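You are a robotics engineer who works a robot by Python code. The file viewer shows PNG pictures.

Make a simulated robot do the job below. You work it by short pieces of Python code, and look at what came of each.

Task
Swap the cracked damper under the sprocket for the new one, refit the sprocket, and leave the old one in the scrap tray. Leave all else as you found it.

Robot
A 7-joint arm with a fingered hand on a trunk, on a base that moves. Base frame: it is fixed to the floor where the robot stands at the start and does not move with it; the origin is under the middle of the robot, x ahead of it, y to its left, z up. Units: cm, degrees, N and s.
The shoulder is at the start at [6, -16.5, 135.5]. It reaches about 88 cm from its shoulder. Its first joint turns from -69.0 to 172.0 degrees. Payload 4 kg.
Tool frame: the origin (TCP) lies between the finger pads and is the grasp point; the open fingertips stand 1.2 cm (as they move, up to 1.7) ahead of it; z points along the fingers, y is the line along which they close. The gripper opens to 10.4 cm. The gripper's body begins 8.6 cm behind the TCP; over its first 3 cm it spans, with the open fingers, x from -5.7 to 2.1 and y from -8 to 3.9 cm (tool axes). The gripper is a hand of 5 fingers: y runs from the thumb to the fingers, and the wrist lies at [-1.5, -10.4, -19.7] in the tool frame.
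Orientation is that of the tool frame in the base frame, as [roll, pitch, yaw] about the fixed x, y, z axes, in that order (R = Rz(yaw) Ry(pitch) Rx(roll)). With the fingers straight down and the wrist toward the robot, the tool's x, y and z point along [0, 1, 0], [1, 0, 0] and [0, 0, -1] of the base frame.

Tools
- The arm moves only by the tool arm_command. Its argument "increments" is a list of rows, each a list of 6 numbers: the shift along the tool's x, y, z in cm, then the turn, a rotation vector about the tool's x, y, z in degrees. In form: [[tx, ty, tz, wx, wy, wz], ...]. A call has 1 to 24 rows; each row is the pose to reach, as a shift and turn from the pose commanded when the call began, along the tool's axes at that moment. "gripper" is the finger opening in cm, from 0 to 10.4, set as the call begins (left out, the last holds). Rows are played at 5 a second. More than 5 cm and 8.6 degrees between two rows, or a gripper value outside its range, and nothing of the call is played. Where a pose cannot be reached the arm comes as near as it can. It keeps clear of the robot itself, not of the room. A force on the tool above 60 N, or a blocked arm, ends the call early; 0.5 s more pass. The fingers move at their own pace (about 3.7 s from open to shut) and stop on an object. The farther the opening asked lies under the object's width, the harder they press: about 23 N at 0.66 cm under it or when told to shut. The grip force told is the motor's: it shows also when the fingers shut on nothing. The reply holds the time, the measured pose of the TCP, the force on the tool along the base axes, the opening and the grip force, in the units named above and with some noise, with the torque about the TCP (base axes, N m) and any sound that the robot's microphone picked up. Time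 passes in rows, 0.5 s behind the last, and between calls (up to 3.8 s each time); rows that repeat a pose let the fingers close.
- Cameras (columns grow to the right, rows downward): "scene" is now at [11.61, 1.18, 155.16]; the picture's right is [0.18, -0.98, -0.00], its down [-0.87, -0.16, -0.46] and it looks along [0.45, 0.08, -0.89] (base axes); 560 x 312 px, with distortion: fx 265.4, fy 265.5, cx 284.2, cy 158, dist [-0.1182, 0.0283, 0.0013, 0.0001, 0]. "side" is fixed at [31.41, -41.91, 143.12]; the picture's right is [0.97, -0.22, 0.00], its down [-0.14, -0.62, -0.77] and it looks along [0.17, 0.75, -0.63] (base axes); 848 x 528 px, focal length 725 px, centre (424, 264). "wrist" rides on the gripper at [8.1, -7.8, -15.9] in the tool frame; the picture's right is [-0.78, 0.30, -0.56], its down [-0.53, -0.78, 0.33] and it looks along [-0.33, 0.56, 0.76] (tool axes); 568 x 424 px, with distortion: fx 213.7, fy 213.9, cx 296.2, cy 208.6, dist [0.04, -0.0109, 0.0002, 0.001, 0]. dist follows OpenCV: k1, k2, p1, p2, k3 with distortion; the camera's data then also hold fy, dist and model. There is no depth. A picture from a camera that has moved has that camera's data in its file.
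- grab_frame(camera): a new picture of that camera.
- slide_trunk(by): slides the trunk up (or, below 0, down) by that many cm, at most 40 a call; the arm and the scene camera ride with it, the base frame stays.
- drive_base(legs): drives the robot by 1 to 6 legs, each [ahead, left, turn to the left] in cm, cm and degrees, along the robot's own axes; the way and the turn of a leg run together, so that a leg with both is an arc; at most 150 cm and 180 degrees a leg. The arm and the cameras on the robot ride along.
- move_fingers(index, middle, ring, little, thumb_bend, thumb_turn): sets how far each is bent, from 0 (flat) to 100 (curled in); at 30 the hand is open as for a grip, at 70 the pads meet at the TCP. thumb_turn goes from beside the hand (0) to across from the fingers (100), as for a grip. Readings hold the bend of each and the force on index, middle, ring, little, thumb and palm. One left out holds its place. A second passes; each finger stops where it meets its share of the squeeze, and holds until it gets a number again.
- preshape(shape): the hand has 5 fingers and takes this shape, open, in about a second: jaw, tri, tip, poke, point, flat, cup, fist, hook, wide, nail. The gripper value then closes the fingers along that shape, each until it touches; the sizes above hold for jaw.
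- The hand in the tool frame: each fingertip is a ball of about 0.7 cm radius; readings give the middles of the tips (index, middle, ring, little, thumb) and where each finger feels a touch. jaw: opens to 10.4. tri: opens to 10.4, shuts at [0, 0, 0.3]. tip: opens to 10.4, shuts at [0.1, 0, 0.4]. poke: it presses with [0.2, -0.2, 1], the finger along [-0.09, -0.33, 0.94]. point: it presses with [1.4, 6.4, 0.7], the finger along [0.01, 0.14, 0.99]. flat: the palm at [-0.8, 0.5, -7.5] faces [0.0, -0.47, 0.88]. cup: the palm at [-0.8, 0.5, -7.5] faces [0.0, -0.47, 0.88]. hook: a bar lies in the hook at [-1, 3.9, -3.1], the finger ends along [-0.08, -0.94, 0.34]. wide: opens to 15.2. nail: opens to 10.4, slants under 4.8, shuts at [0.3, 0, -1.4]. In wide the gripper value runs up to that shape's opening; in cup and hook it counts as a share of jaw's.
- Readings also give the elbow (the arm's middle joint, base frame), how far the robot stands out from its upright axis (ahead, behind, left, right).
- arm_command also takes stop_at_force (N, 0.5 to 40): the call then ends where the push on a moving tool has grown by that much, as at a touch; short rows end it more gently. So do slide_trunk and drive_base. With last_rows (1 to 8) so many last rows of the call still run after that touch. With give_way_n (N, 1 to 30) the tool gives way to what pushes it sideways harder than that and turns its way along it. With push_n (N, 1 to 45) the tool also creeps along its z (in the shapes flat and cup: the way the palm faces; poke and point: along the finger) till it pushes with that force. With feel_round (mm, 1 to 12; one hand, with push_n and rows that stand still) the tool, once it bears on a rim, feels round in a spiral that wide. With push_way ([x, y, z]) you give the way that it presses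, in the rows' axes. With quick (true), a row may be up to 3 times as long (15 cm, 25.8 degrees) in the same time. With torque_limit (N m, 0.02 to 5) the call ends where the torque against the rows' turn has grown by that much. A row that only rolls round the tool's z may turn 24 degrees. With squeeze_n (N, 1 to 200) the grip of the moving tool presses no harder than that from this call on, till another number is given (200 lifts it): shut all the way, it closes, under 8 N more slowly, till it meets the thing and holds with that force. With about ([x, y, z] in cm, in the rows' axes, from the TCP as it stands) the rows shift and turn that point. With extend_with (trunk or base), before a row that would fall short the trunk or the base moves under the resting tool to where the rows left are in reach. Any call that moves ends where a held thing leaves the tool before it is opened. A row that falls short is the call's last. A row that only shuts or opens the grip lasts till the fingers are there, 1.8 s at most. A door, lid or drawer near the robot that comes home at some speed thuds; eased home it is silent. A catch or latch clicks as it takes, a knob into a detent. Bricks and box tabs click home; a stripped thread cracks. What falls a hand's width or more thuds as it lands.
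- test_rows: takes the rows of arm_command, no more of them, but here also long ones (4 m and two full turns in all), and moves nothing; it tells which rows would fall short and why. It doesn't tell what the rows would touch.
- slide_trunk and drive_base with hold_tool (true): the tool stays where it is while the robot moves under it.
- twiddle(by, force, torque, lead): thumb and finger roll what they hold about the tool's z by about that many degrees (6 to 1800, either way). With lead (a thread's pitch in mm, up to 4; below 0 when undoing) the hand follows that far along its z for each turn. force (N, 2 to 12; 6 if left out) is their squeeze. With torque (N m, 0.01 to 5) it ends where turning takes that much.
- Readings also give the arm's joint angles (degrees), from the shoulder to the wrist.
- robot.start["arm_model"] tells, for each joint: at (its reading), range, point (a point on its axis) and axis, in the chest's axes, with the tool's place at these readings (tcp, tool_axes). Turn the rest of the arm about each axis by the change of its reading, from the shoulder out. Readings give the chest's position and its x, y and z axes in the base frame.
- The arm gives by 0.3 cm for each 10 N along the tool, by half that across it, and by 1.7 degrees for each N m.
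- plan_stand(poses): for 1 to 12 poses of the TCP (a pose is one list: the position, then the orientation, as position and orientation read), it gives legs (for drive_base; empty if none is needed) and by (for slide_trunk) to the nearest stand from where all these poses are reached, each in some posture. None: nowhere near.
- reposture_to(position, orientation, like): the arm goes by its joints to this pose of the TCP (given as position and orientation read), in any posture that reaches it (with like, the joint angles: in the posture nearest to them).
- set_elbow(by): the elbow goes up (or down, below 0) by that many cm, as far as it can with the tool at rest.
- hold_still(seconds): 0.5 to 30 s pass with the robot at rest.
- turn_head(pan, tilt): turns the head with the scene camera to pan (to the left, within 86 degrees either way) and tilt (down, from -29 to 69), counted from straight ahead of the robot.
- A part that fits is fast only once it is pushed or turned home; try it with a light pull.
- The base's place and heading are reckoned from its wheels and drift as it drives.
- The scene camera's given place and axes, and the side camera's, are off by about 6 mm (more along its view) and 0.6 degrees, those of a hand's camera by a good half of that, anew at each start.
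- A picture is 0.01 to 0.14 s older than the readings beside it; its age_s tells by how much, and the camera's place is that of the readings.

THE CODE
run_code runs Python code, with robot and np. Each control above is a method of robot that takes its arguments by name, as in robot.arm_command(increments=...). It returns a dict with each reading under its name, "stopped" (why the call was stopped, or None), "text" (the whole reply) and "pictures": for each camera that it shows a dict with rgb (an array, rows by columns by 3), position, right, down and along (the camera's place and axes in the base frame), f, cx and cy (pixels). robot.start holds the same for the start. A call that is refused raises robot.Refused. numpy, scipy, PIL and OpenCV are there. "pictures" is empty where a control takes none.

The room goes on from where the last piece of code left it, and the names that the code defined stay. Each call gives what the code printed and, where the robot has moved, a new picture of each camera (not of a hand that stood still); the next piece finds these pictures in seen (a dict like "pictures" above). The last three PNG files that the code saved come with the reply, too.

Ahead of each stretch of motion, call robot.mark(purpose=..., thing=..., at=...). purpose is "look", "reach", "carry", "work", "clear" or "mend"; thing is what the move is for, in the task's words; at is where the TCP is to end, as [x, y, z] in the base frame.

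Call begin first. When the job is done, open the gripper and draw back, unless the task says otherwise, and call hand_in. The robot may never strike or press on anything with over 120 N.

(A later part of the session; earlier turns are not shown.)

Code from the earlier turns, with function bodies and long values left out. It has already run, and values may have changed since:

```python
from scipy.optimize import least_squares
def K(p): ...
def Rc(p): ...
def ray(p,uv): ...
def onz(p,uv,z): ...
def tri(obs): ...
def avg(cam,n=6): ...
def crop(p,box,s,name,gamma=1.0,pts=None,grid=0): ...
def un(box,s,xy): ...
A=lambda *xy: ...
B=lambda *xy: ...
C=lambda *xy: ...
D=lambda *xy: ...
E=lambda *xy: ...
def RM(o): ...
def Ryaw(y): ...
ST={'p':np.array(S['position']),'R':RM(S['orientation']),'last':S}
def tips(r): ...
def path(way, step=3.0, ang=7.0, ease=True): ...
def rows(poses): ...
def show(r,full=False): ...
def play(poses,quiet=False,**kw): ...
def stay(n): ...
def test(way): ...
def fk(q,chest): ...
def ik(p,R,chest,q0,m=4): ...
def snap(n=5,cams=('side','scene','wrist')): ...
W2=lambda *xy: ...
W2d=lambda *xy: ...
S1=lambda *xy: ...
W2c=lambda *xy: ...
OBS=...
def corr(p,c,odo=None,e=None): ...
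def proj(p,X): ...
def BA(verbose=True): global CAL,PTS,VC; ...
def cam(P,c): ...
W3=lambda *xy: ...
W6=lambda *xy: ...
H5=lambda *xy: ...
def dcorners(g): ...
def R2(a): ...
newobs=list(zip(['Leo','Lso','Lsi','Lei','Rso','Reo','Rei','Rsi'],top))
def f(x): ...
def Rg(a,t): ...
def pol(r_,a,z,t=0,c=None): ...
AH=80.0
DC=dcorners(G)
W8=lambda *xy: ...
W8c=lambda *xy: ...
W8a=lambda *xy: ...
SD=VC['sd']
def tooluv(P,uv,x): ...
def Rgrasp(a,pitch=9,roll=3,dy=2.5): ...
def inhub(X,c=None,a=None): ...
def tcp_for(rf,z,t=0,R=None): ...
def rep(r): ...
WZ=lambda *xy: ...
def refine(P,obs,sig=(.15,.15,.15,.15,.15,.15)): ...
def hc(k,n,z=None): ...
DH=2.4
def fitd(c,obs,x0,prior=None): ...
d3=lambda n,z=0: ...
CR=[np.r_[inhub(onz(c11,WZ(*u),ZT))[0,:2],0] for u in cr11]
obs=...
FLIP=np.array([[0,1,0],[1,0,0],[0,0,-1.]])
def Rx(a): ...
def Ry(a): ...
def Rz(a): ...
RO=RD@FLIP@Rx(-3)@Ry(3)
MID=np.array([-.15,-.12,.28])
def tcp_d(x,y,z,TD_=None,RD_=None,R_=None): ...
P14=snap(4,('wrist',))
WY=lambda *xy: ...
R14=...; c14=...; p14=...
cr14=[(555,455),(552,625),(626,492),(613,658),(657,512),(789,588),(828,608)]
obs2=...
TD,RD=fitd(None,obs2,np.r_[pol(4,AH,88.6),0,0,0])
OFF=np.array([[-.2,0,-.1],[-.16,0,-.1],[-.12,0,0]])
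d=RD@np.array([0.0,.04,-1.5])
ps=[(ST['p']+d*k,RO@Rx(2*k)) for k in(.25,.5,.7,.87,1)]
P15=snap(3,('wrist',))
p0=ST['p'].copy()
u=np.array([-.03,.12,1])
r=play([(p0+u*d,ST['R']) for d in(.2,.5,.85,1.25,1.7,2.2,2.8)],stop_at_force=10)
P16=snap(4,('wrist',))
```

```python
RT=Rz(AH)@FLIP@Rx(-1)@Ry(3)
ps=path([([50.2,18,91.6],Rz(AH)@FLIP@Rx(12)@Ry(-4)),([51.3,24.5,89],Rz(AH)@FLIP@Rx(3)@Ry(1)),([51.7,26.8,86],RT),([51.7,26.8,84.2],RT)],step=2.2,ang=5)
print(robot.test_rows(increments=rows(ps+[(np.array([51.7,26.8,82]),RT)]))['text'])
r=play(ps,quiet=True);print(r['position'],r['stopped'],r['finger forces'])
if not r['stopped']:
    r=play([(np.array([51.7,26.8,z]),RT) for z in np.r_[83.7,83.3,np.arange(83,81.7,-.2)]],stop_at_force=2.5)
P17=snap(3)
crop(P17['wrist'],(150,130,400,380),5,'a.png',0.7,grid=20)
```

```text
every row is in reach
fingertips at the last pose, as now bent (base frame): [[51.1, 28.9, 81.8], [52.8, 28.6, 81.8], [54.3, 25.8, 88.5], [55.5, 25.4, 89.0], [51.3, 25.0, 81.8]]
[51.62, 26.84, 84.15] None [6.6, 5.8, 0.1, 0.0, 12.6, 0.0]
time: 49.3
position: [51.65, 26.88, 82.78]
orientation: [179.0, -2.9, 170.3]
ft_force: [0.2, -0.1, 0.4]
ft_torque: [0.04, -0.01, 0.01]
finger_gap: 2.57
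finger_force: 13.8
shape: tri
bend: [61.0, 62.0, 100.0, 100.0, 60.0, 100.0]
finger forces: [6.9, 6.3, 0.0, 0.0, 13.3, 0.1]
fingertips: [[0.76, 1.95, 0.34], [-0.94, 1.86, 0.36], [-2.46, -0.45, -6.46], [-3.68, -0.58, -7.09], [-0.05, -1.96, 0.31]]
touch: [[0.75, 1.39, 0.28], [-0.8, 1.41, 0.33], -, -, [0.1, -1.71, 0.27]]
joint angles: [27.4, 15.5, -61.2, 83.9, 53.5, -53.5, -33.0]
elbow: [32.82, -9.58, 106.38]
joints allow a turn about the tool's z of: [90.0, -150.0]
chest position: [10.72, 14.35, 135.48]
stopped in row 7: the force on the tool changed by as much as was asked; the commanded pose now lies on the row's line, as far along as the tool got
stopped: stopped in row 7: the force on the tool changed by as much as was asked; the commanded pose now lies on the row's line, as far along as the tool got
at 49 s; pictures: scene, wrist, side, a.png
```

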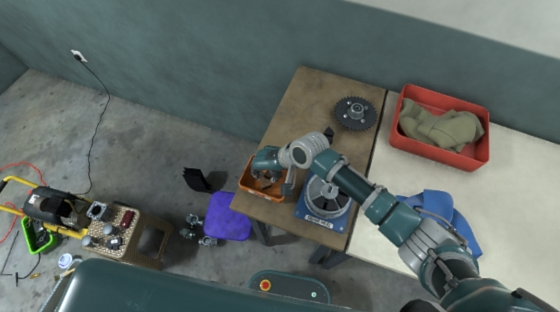

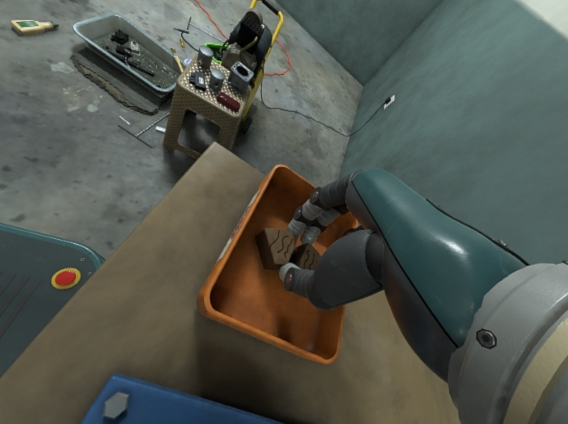

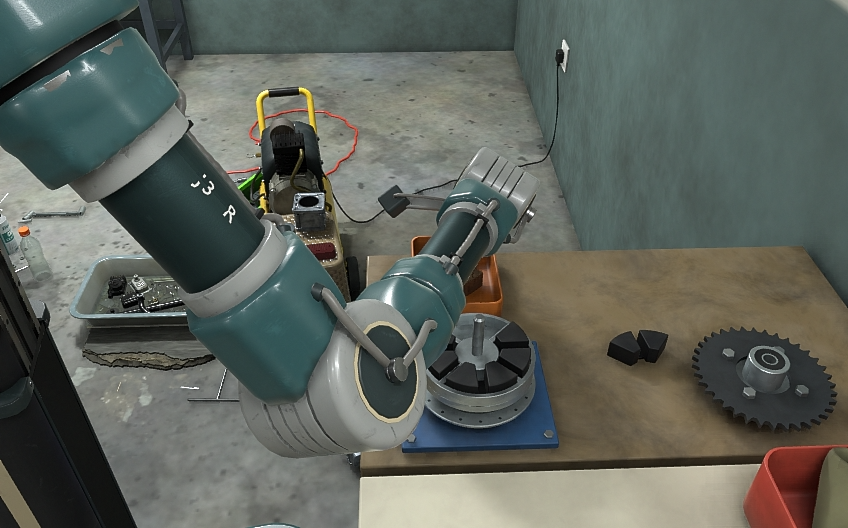

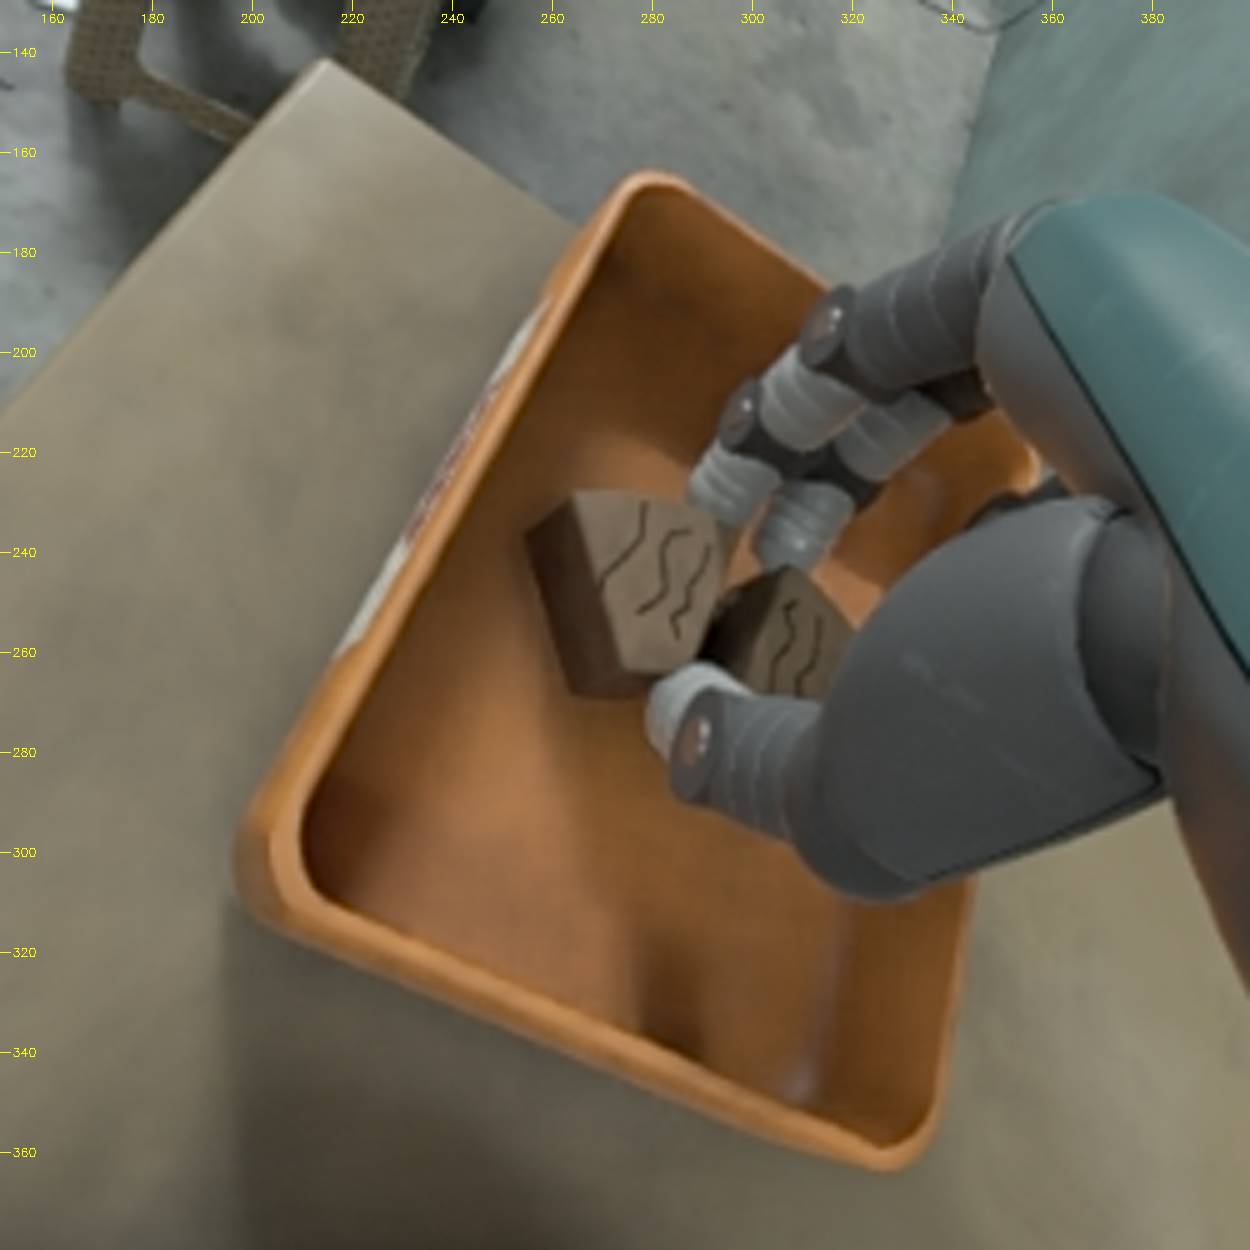

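```python
print('IP',tooluv(P16,WY(712,792),.72))
def fitflat(obs,x0):
    def f(x): return np.concatenate([(proj(c,np.r_[x[:2]+R2(x[3])@X[:2],x[2]+X[2]])[0]-u)/.4 for c,X,u in obs])
    s=least_squares(f,x0);print('flat',s.x,np.std(s.fun)*.4);return s.x[:3],s.x[3]
nob=[(SD,d3(n),u) for n,u in newobs]+[(VC[v],d3(n),uu) for i,(n,u) in enumerate(newobs) for v,uu in OBS.get('d%d'%i,{}).items() if v[0]=='w']
TN,AN=fitflat(nob,[69.6,6.6,82.3,86])
PITCH=11.5;RN=Rz(AN)@FLIP@Rx(PITCH)
def tcp_n(x,y,z): return TN+Rz(AN)@np.array([x,y,z])-RN@MID
robot.mark(purpose='clear',thing='cracked damper',at=[52,26.5,87])
r=play(stay(3),gripper=4.0,quiet=True);print(r['finger_gap'],r['finger forces'])
ps=path([([51.8,26.8,86],RT),([55,24.5,88.3],Rz(AH+1)@FLIP@Rx(2)@Ry(2)),([66,13.5,88],RN),(tcp_n(4.12,0,2.6),RN)],step=2.8)
tt=robot.test_rows(increments=rows(ps+[(tcp_n(4.12,0,-1),RN)]))['text'];print(tt)
if tt.startswith('every') and r['finger_gap']>3.6:
    robot.mark(purpose='reach',thing='new damper',at=tcp_n(4.12,0,-.85).tolist())
    r=play(ps)
    P18=snap(4)
    crop(P18['wrist'],(200,180,350,330),8,'a.png',0.55,grid=10,pts=proj(cam(P18,'wrist'),[TN+Rz(AN)@d3(n) for n in DC]))
    crop(P18['scene'],(230,140,380,245),8,'c.png',0.7,grid=10)
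```

```text
IP [ 0.72 -3.25 -2.06]
flat [69.64  6.53 82.36 86.16] 0.3879829652930679
4.06 [0.1, 0.1, 0.0, 0.0, 0.0, 0.1]
every row is in reach
fingertips at the last pose, as now bent (base frame): [[69.0, 13.4, 80.7], [70.8, 13.3, 80.7], [72.3, 11.1, 87.2], [73.4, 11.1, 87.9], [69.6, 7.9, 81.9]]
time: 54.1
position: [69.71, 11.03, 85.06]
orientation: [-168.7, 0.1, 176.1]
ft_force: [0.2, 0.4, 0.4]
ft_torque: [0.02, 0.01, -0.03]
finger_gap: 4.06
finger_force: 0.0
shape: tri
bend: [55.0, 55.0, 95.0, 96.0, 54.0, 100.0]
finger forces: [0.1, 0.0, 0.0, 0.0, 0.1, 0.0]
fingertips: [[0.94, 2.77, 0.39], [-0.91, 2.64, 0.36], [-2.45, -0.67, -5.55], [-3.6, -0.77, -6.24], [0.01, -2.93, 0.27]]
joint angles: [48.2, 14.3, -55.4, 50.5, 69.6, -66.7, -65.4]
elbow: [42.16, -8.9, 114.15]
joints allow a turn about the tool's z of: [170.0, -20.0]
chest position: [10.99, 14.34, 135.47]
stopped: None
at 54 s; pictures: scene, wrist, side, a.png, c.png
```

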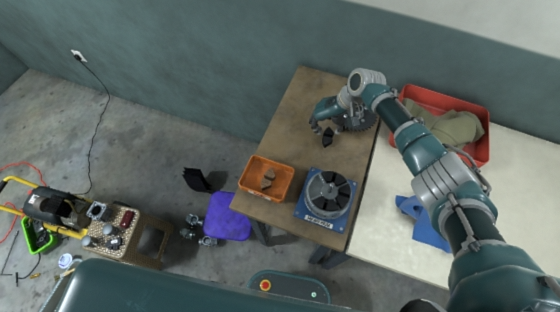

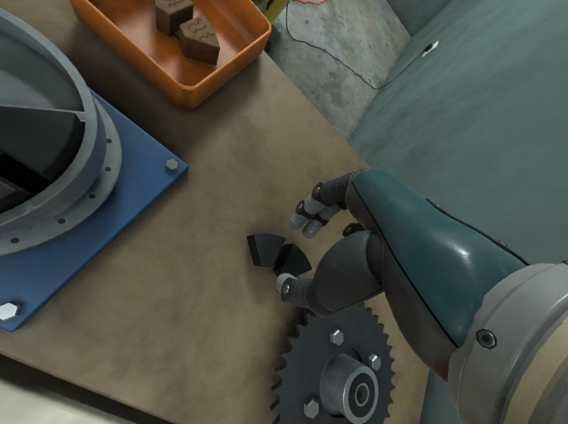

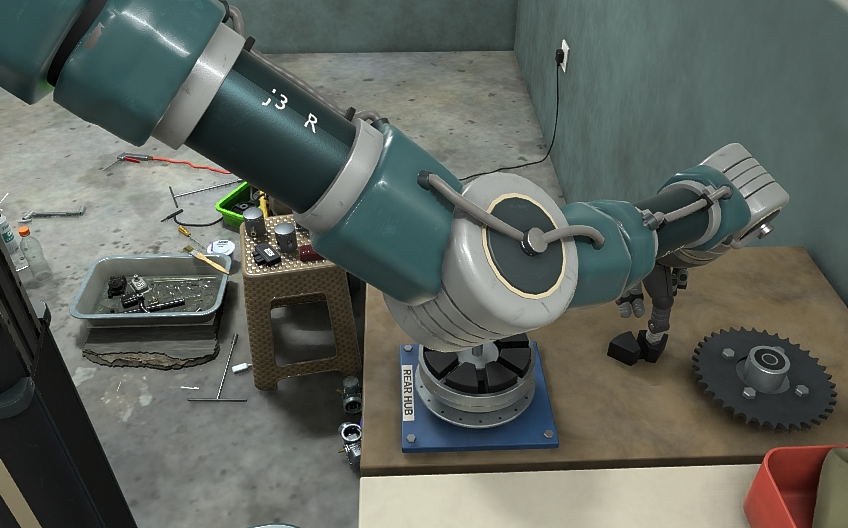

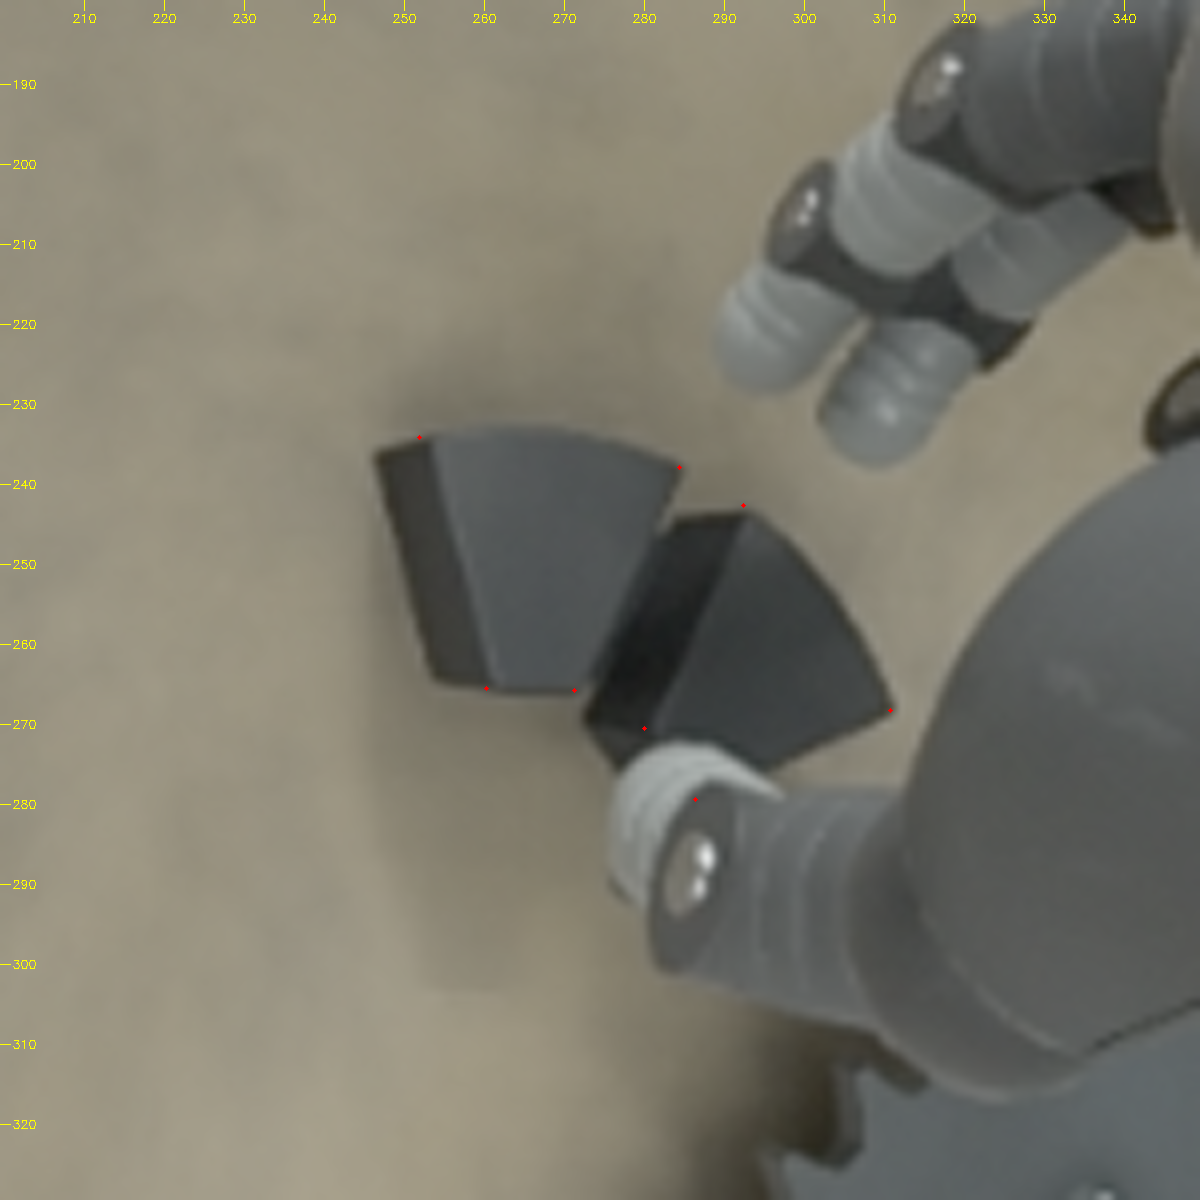

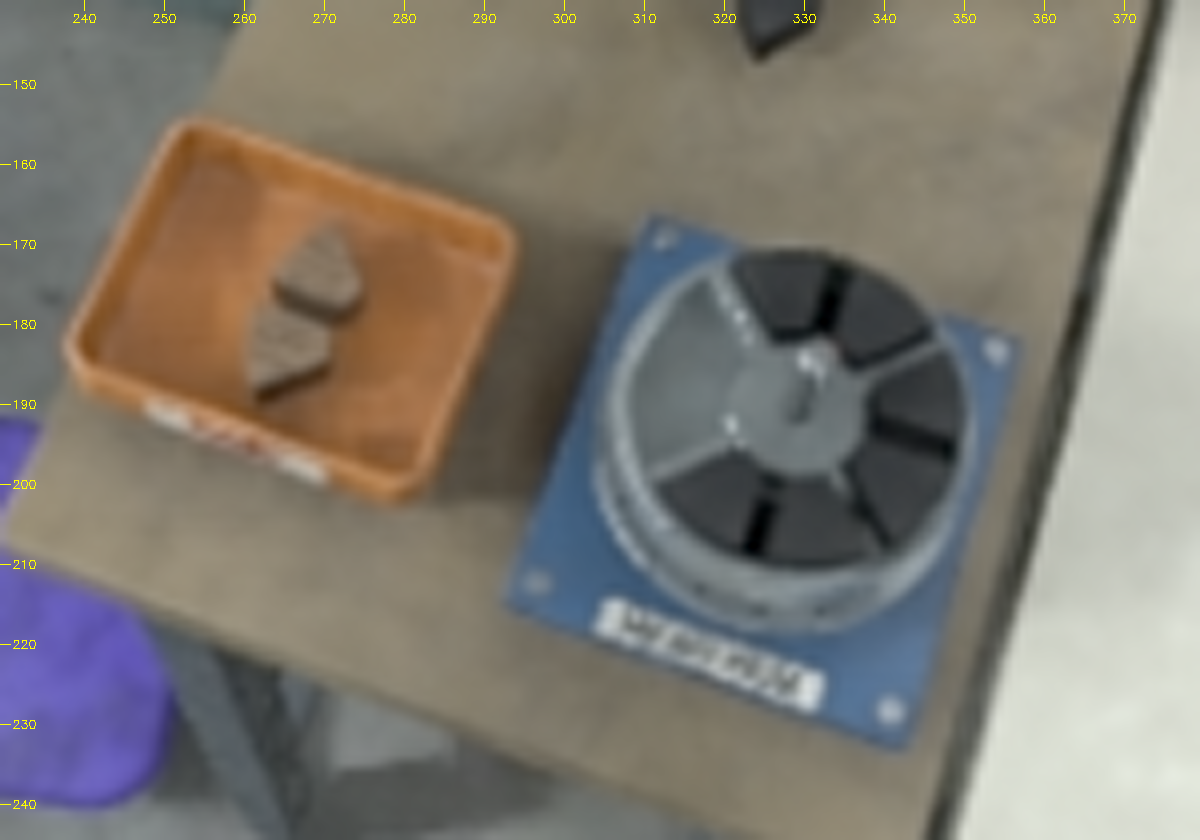

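```python
n3=lambda n,z=0:TN+Rz(AN)@d3(n,z)
c18,p18,R18=refine(P18,[(n3(n),WY(*u)) for n,u in{'Leo':(430,436),'Lso':(688,467),'Lsi':(585,694),'Lei':(495,692),'Rso':(750,508),'Reo':(898,711),'Rsi':(655,731)}.items()]+[(n3('Leo',-2.35),WY(371,453)),(n3('Lei',-2.35),WY(433,683)),(PTS['bFL'],(171.7,164)),(PTS['bFR'],(7.5,311))])
print((p18+(np.array(r['fingertips'])[[0,1,4]]+OFF)@R18.T-TN)@Rz(AN),ST['p'])
crop(P18['side'],(595,270,695,375),11,'b.png',0.55,grid=10,pts=proj(SD,p18+(np.array(r['fingertips'])[[0,1,4]]+OFF)@R18.T))
crop(P18['wrist'],(0,0,210,340),3.6,'c.png',0.7,grid=20,pts=proj(c18,[pol(rr,AH+a,87.07) for rr in(5.7,6.2) for a in range(-130,60,10)]+[PTS['bFL'],PTS['bFR']]))
```

```text
refine [-0.03 -0.05 -0.13 -0.01 -0.16  0.05] res 0.2785650901035669 tcp seen [69.57 10.99 85.13] read [69.71, 11.03, 85.06]
[[ 7.11  1.1   1.94]
 [ 6.99 -0.71  2.  ]
 [ 1.52  0.26  3.09]] [69.77 10.82 85.21]
at 54 s; pictures: b.png, c.png
```

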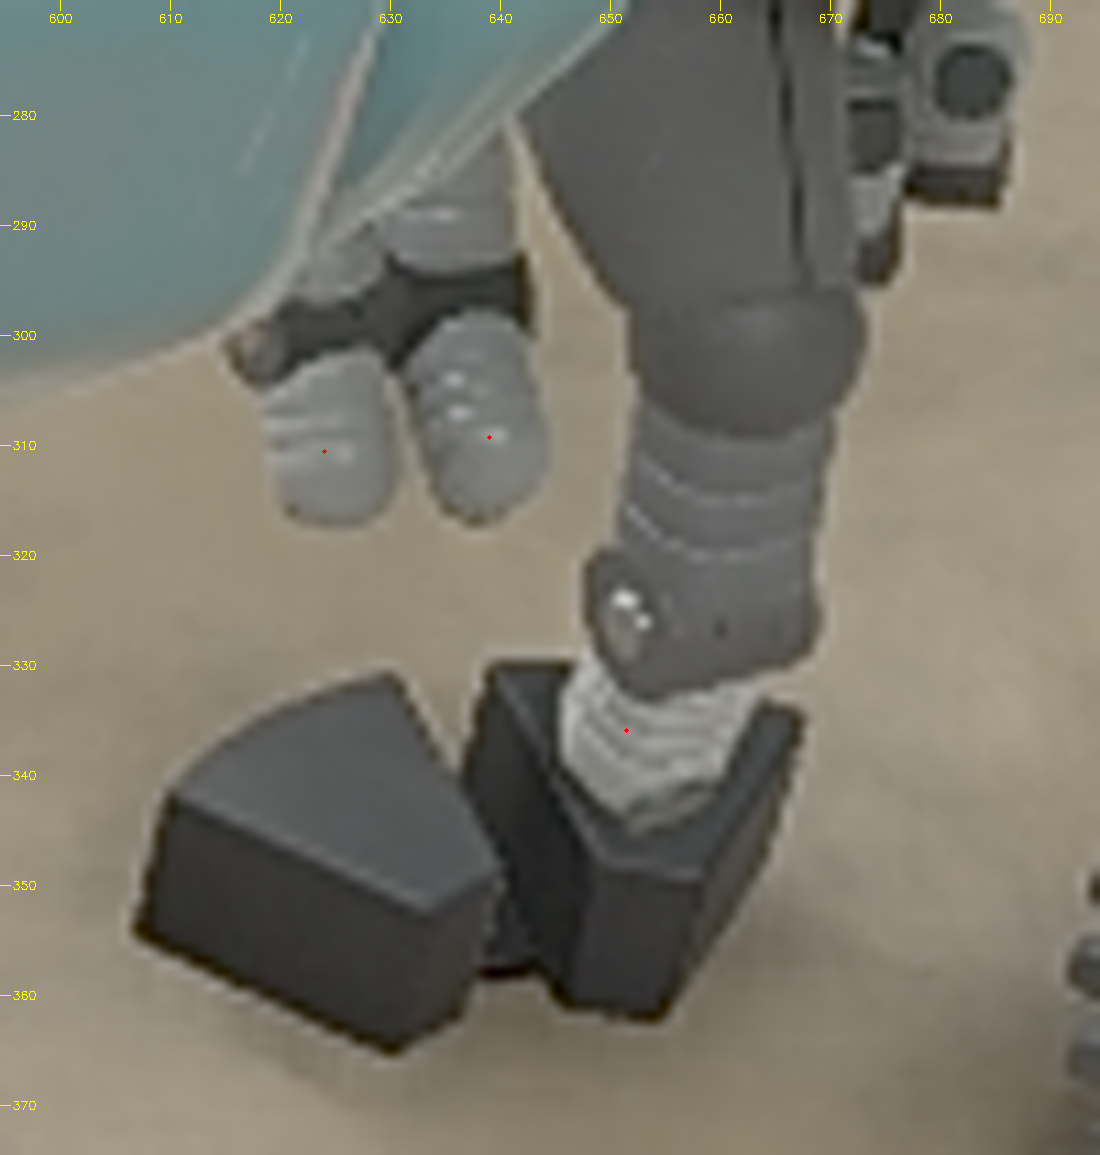

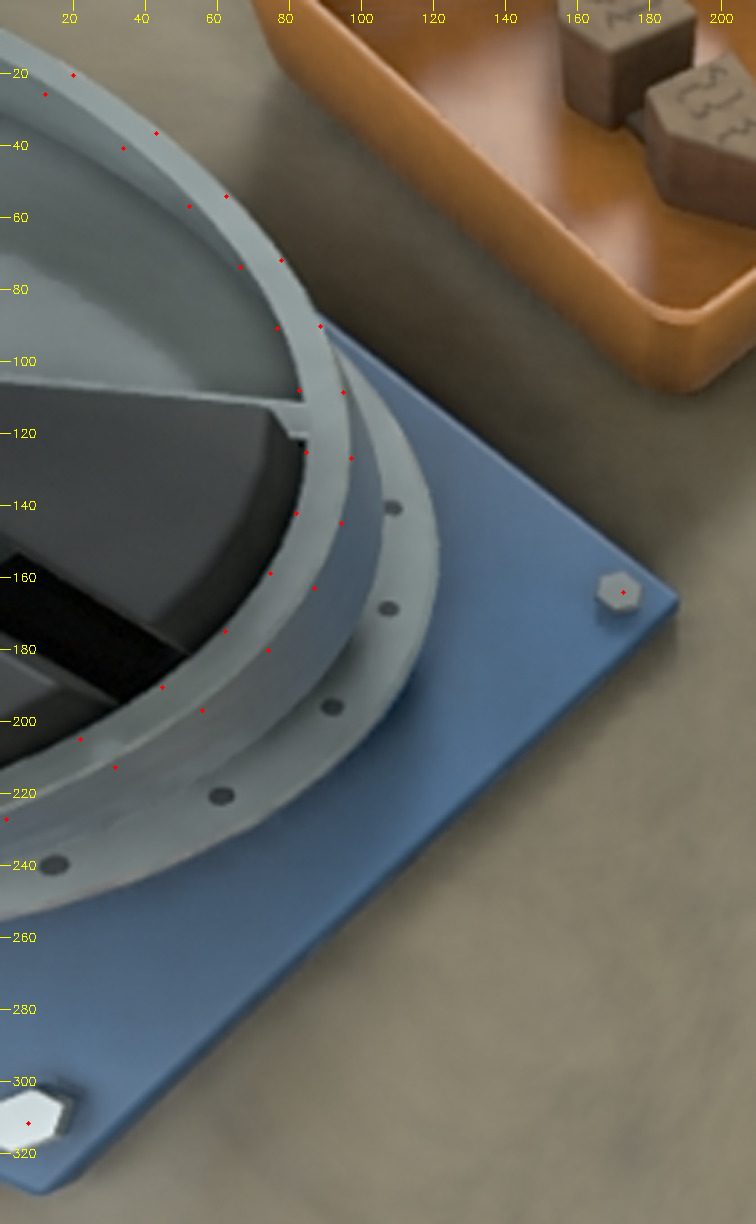

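```python
PITCH=13;RN=Rz(AN)@FLIP@Rx(PITCH)
p0=ST['p'].copy()
ps=[(p0+Rz(AN)@np.array([-.16*k,-.18*k,z]),Rz(AN)@FLIP@Rx(11.5+1.5*k)) for k,z in[(.4,-.4),(.8,-1.0),(1,-1.7),(1,-2.4),(1,-2.9),(1,-3.2),(1,-3.4)]]
r=play(ps,gripper=3.65,stop_at_force=3)
P19=snap(4,('wrist','side'))
X=np.array(r['position'])+(np.array(r['fingertips'])[[0,1,4]]+OFF)@RM(r['orientation']).T
print((X+(p18-P18['r']['position'])-TN)@Rz(AN))
crop(P19['wrist'],(200,180,350,330),8,'a.png',0.55,grid=10,pts=proj(cam(P19,'wrist'),[TN+Rz(AN)@d3(n) for n in DC]))
crop(P19['side'],(595,280,695,385),11,'b.png',0.55,grid=10,pts=proj(SD,X+(p18-P18['r']['position'])))
```

```text
time: 56.1
position: [70.0, 10.56, 81.88]
orientation: [-166.8, -0.2, 176.2]
ft_force: [0.1, 0.5, -0.1]
ft_torque: [-0.01, 0.02, -0.02]
finger_gap: 3.53
finger_force: 0.0
shape: tri
bend: [56.0, 56.0, 95.0, 96.0, 56.0, 100.0]
finger forces: [0.1, 0.0, 0.1, 0.0, 0.0, 0.0]
fingertips: [[0.95, 2.45, 0.37], [-0.95, 2.6, 0.39], [-2.45, -0.67, -5.55], [-3.7, -0.78, -6.17], [-0.02, -2.52, 0.33]]
joint angles: [48.6, 10.1, -55.8, 40.6, 68.9, -63.8, -70.3]
elbow: [42.51, -6.23, 113.98]
joints allow a turn about the tool's z of: [150.0, -10.0]
chest position: [11.0, 14.35, 135.47]
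stopped: None
[[ 6.32  0.8  -1.23]
 [ 6.47 -1.06 -1.29]
 [ 1.47 -0.1  -0.15]]
at 56 s; pictures: scene, wrist, side, a.png, b.png
```

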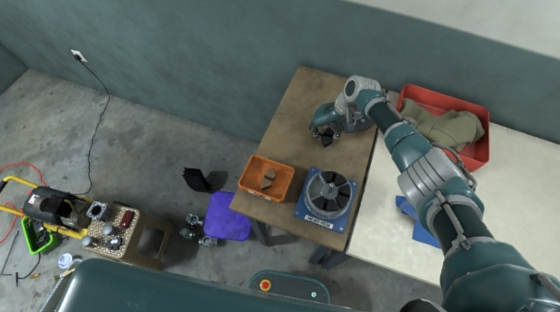

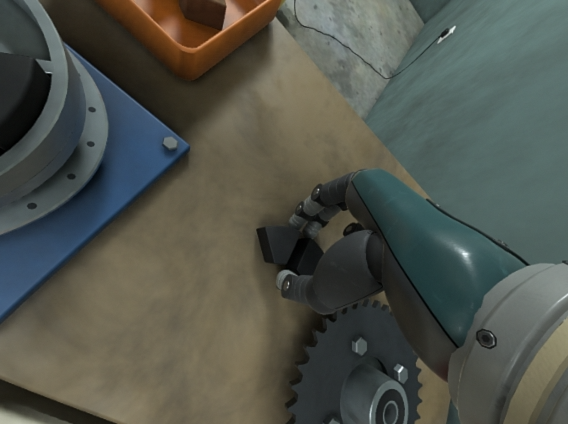

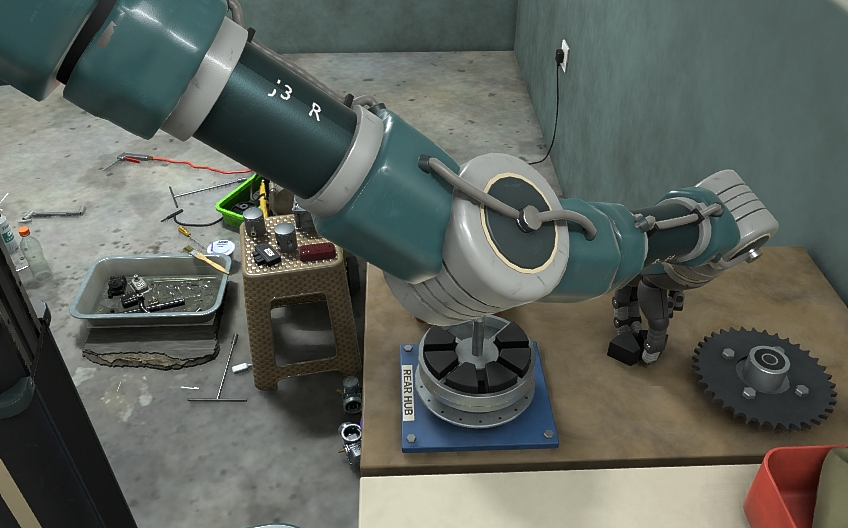

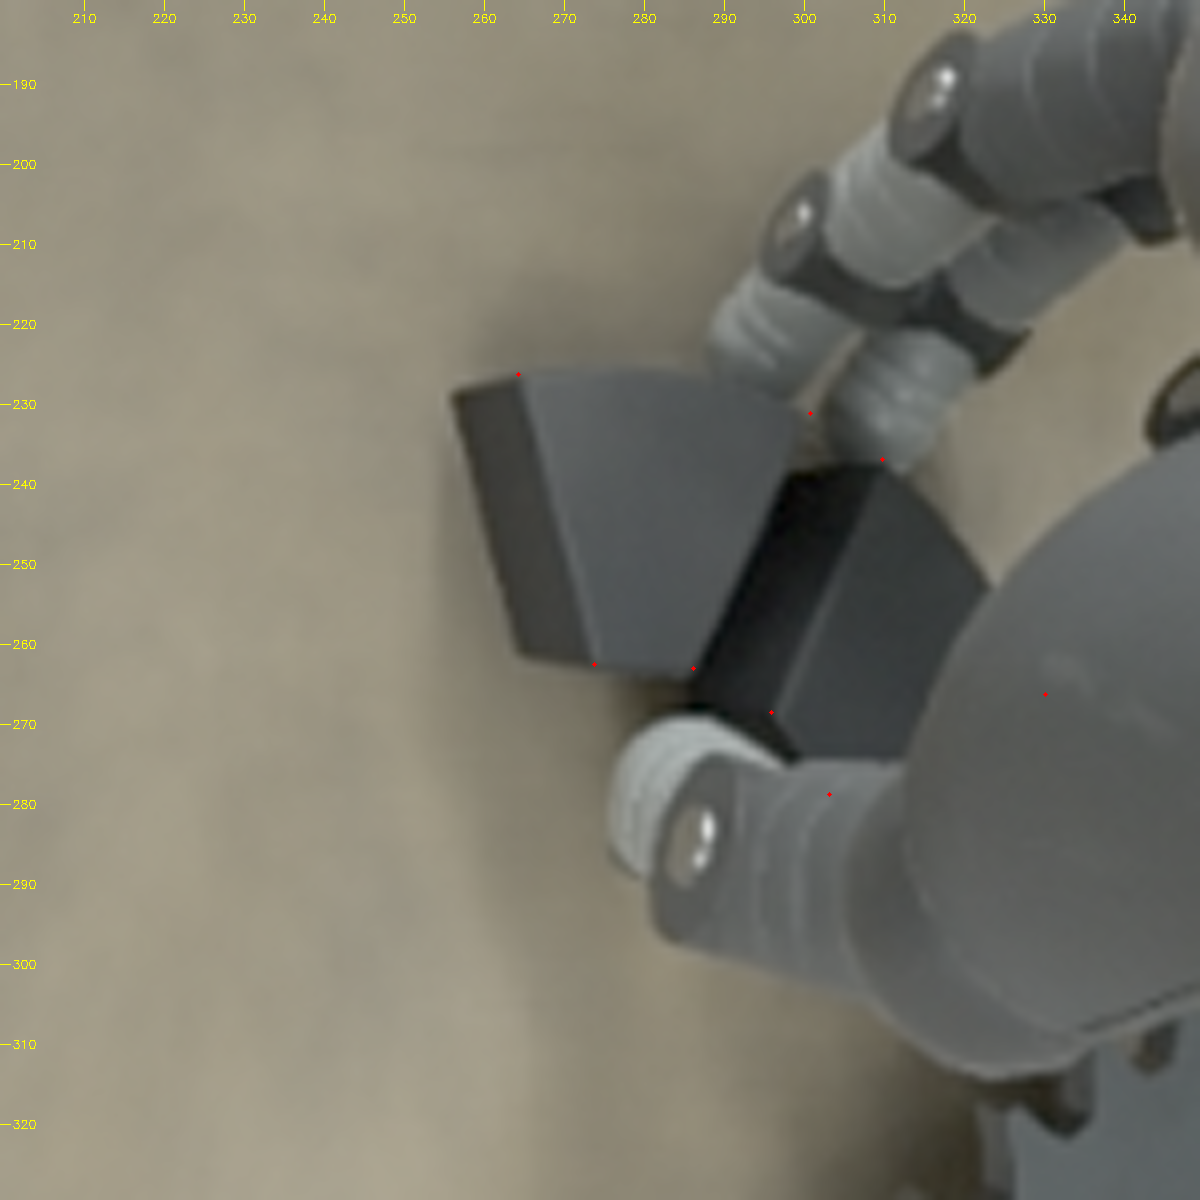

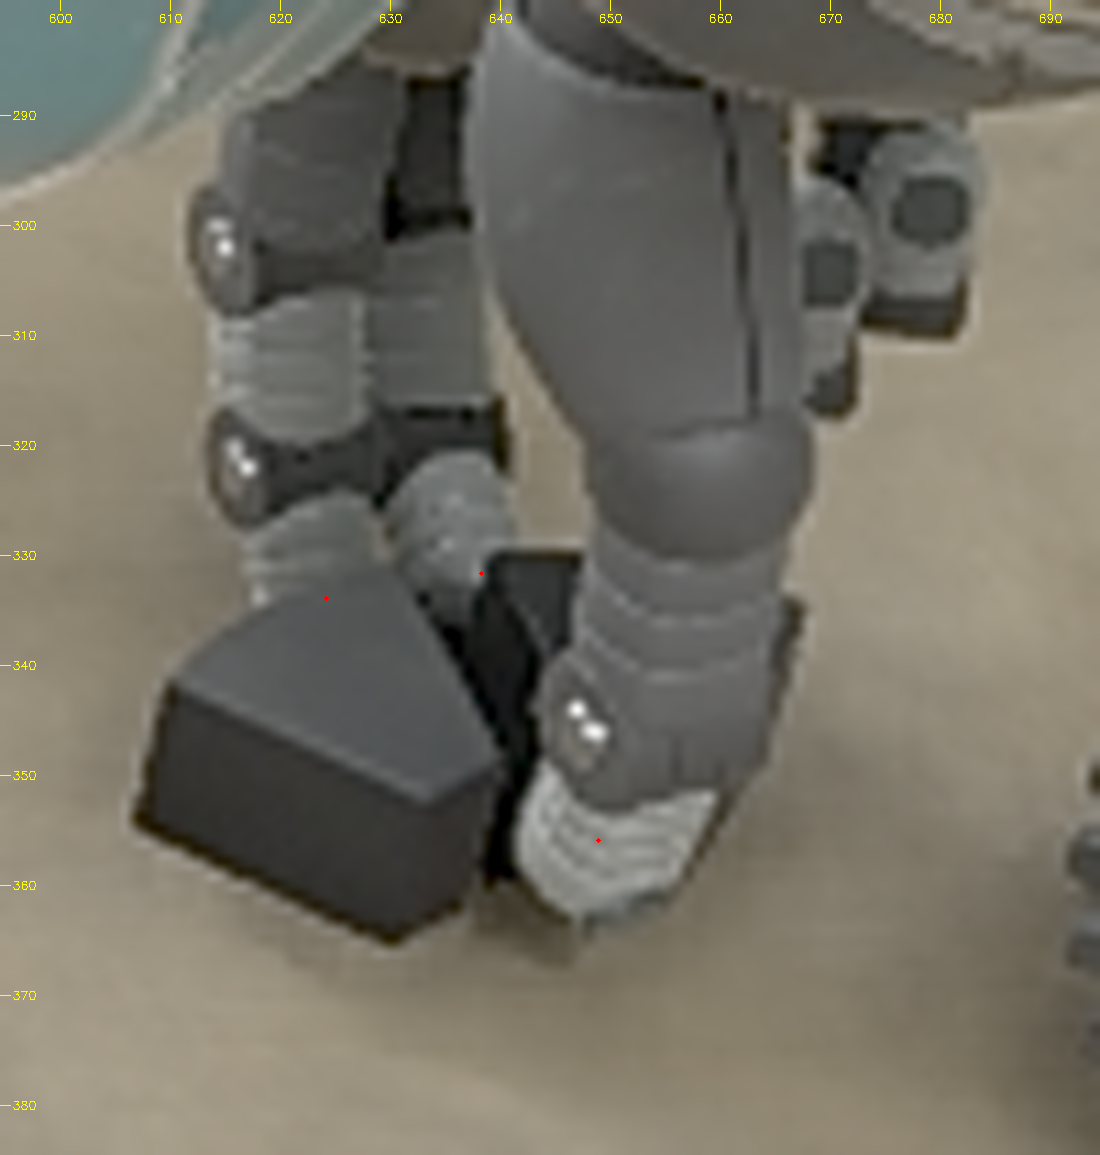

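```python
p0=ST['p']+Rz(AN)@np.array([.15,0,-.1])
r=play([(p0,RN)]*4,gripper=0,squeeze_n=14)
P20=snap(3,('wrist','side'))
crop(P20['wrist'],(230,205,340,305),10,'a.png',0.55,grid=10)
if r['finger_gap']>2.1 and min(np.array(r['finger forces'])[[0,1,4]])>3:
    robot.mark(purpose='carry',thing='new damper',at=pol(4.2,AH,88.4).tolist())
    r=play([(p0+[0,0,d],RN) for d in(.3,.8,1.6,2.6)])
    P21=snap(6,('wrist','side'))
    crop(P21['wrist'],(230,205,340,305),10,'b.png',0.55,grid=10)
    crop(P21['side'],(595,280,695,385),11,'c.png',0.55,grid=10)
```

```text
time: 57.4
position: [70.16, 10.8, 81.73]
orientation: [-166.8, -0.2, 176.2]
ft_force: [0.2, 0.1, 0.0]
mean force: [-0.29, 0.03, -0.28]
ft_torque: [0.01, 0.0, 0.02]
finger_gap: 2.56
finger_force: 13.8
shape: tri
bend: [61.0, 61.0, 98.0, 99.0, 60.0, 100.0]
finger forces: [6.6, 5.3, 0.1, 0.0, 12.2, 0.0]
fingertips: [[0.9, 1.89, 0.38], [-0.88, 1.95, 0.46], [-2.46, -0.65, -6.02], [-3.56, -0.66, -6.5], [0.05, -2.01, 0.34]]
touch: [[0.85, 1.41, 0.51], [-0.82, 1.47, 0.34], -, -, [0.05, -1.67, 0.18]]
joint angles: [48.8, 9.5, -55.8, 39.8, 68.8, -63.6, -70.6]
elbow: [42.7, -5.9, 113.81]
joints allow a turn about the tool's z of: [150.0, -10.0]
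chest position: [11.01, 14.36, 135.47]
stopped: None
time: 58.6
position: [69.94, 10.85, 84.3]
orientation: [-166.8, -0.2, 176.2]
ft_force: [0.1, 0.1, -0.2]
ft_torque: [-0.01, 0.01, 0.0]
finger_gap: 2.54
finger_force: 14.5
shape: tri
bend: [61.0, 61.0, 100.0, 100.0, 60.0, 100.0]
finger forces: [6.6, 5.6, 0.0, 0.1, 12.4, 0.0]
fingertips: [[0.74, 1.91, 0.41], [-0.88, 1.95, 0.46], [-2.44, -0.55, -6.44], [-3.69, -0.42, -6.96], [0.05, -2.01, 0.34]]
touch: [[0.79, 1.45, 0.48], [-0.85, 1.34, 0.54], -, -, [-0.01, -1.7, 0.27]]
joint angles: [48.8, 12.4, -55.7, 47.1, 67.9, -66.6, -65.9]
elbow: [42.62, -7.87, 113.88]
joints allow a turn about the tool's z of: [160.0, -20.0]
chest position: [11.0, 14.34, 135.47]
stopped: None
at 59 s; pictures: scene, wrist, side, a.png, b.png, c.png
```

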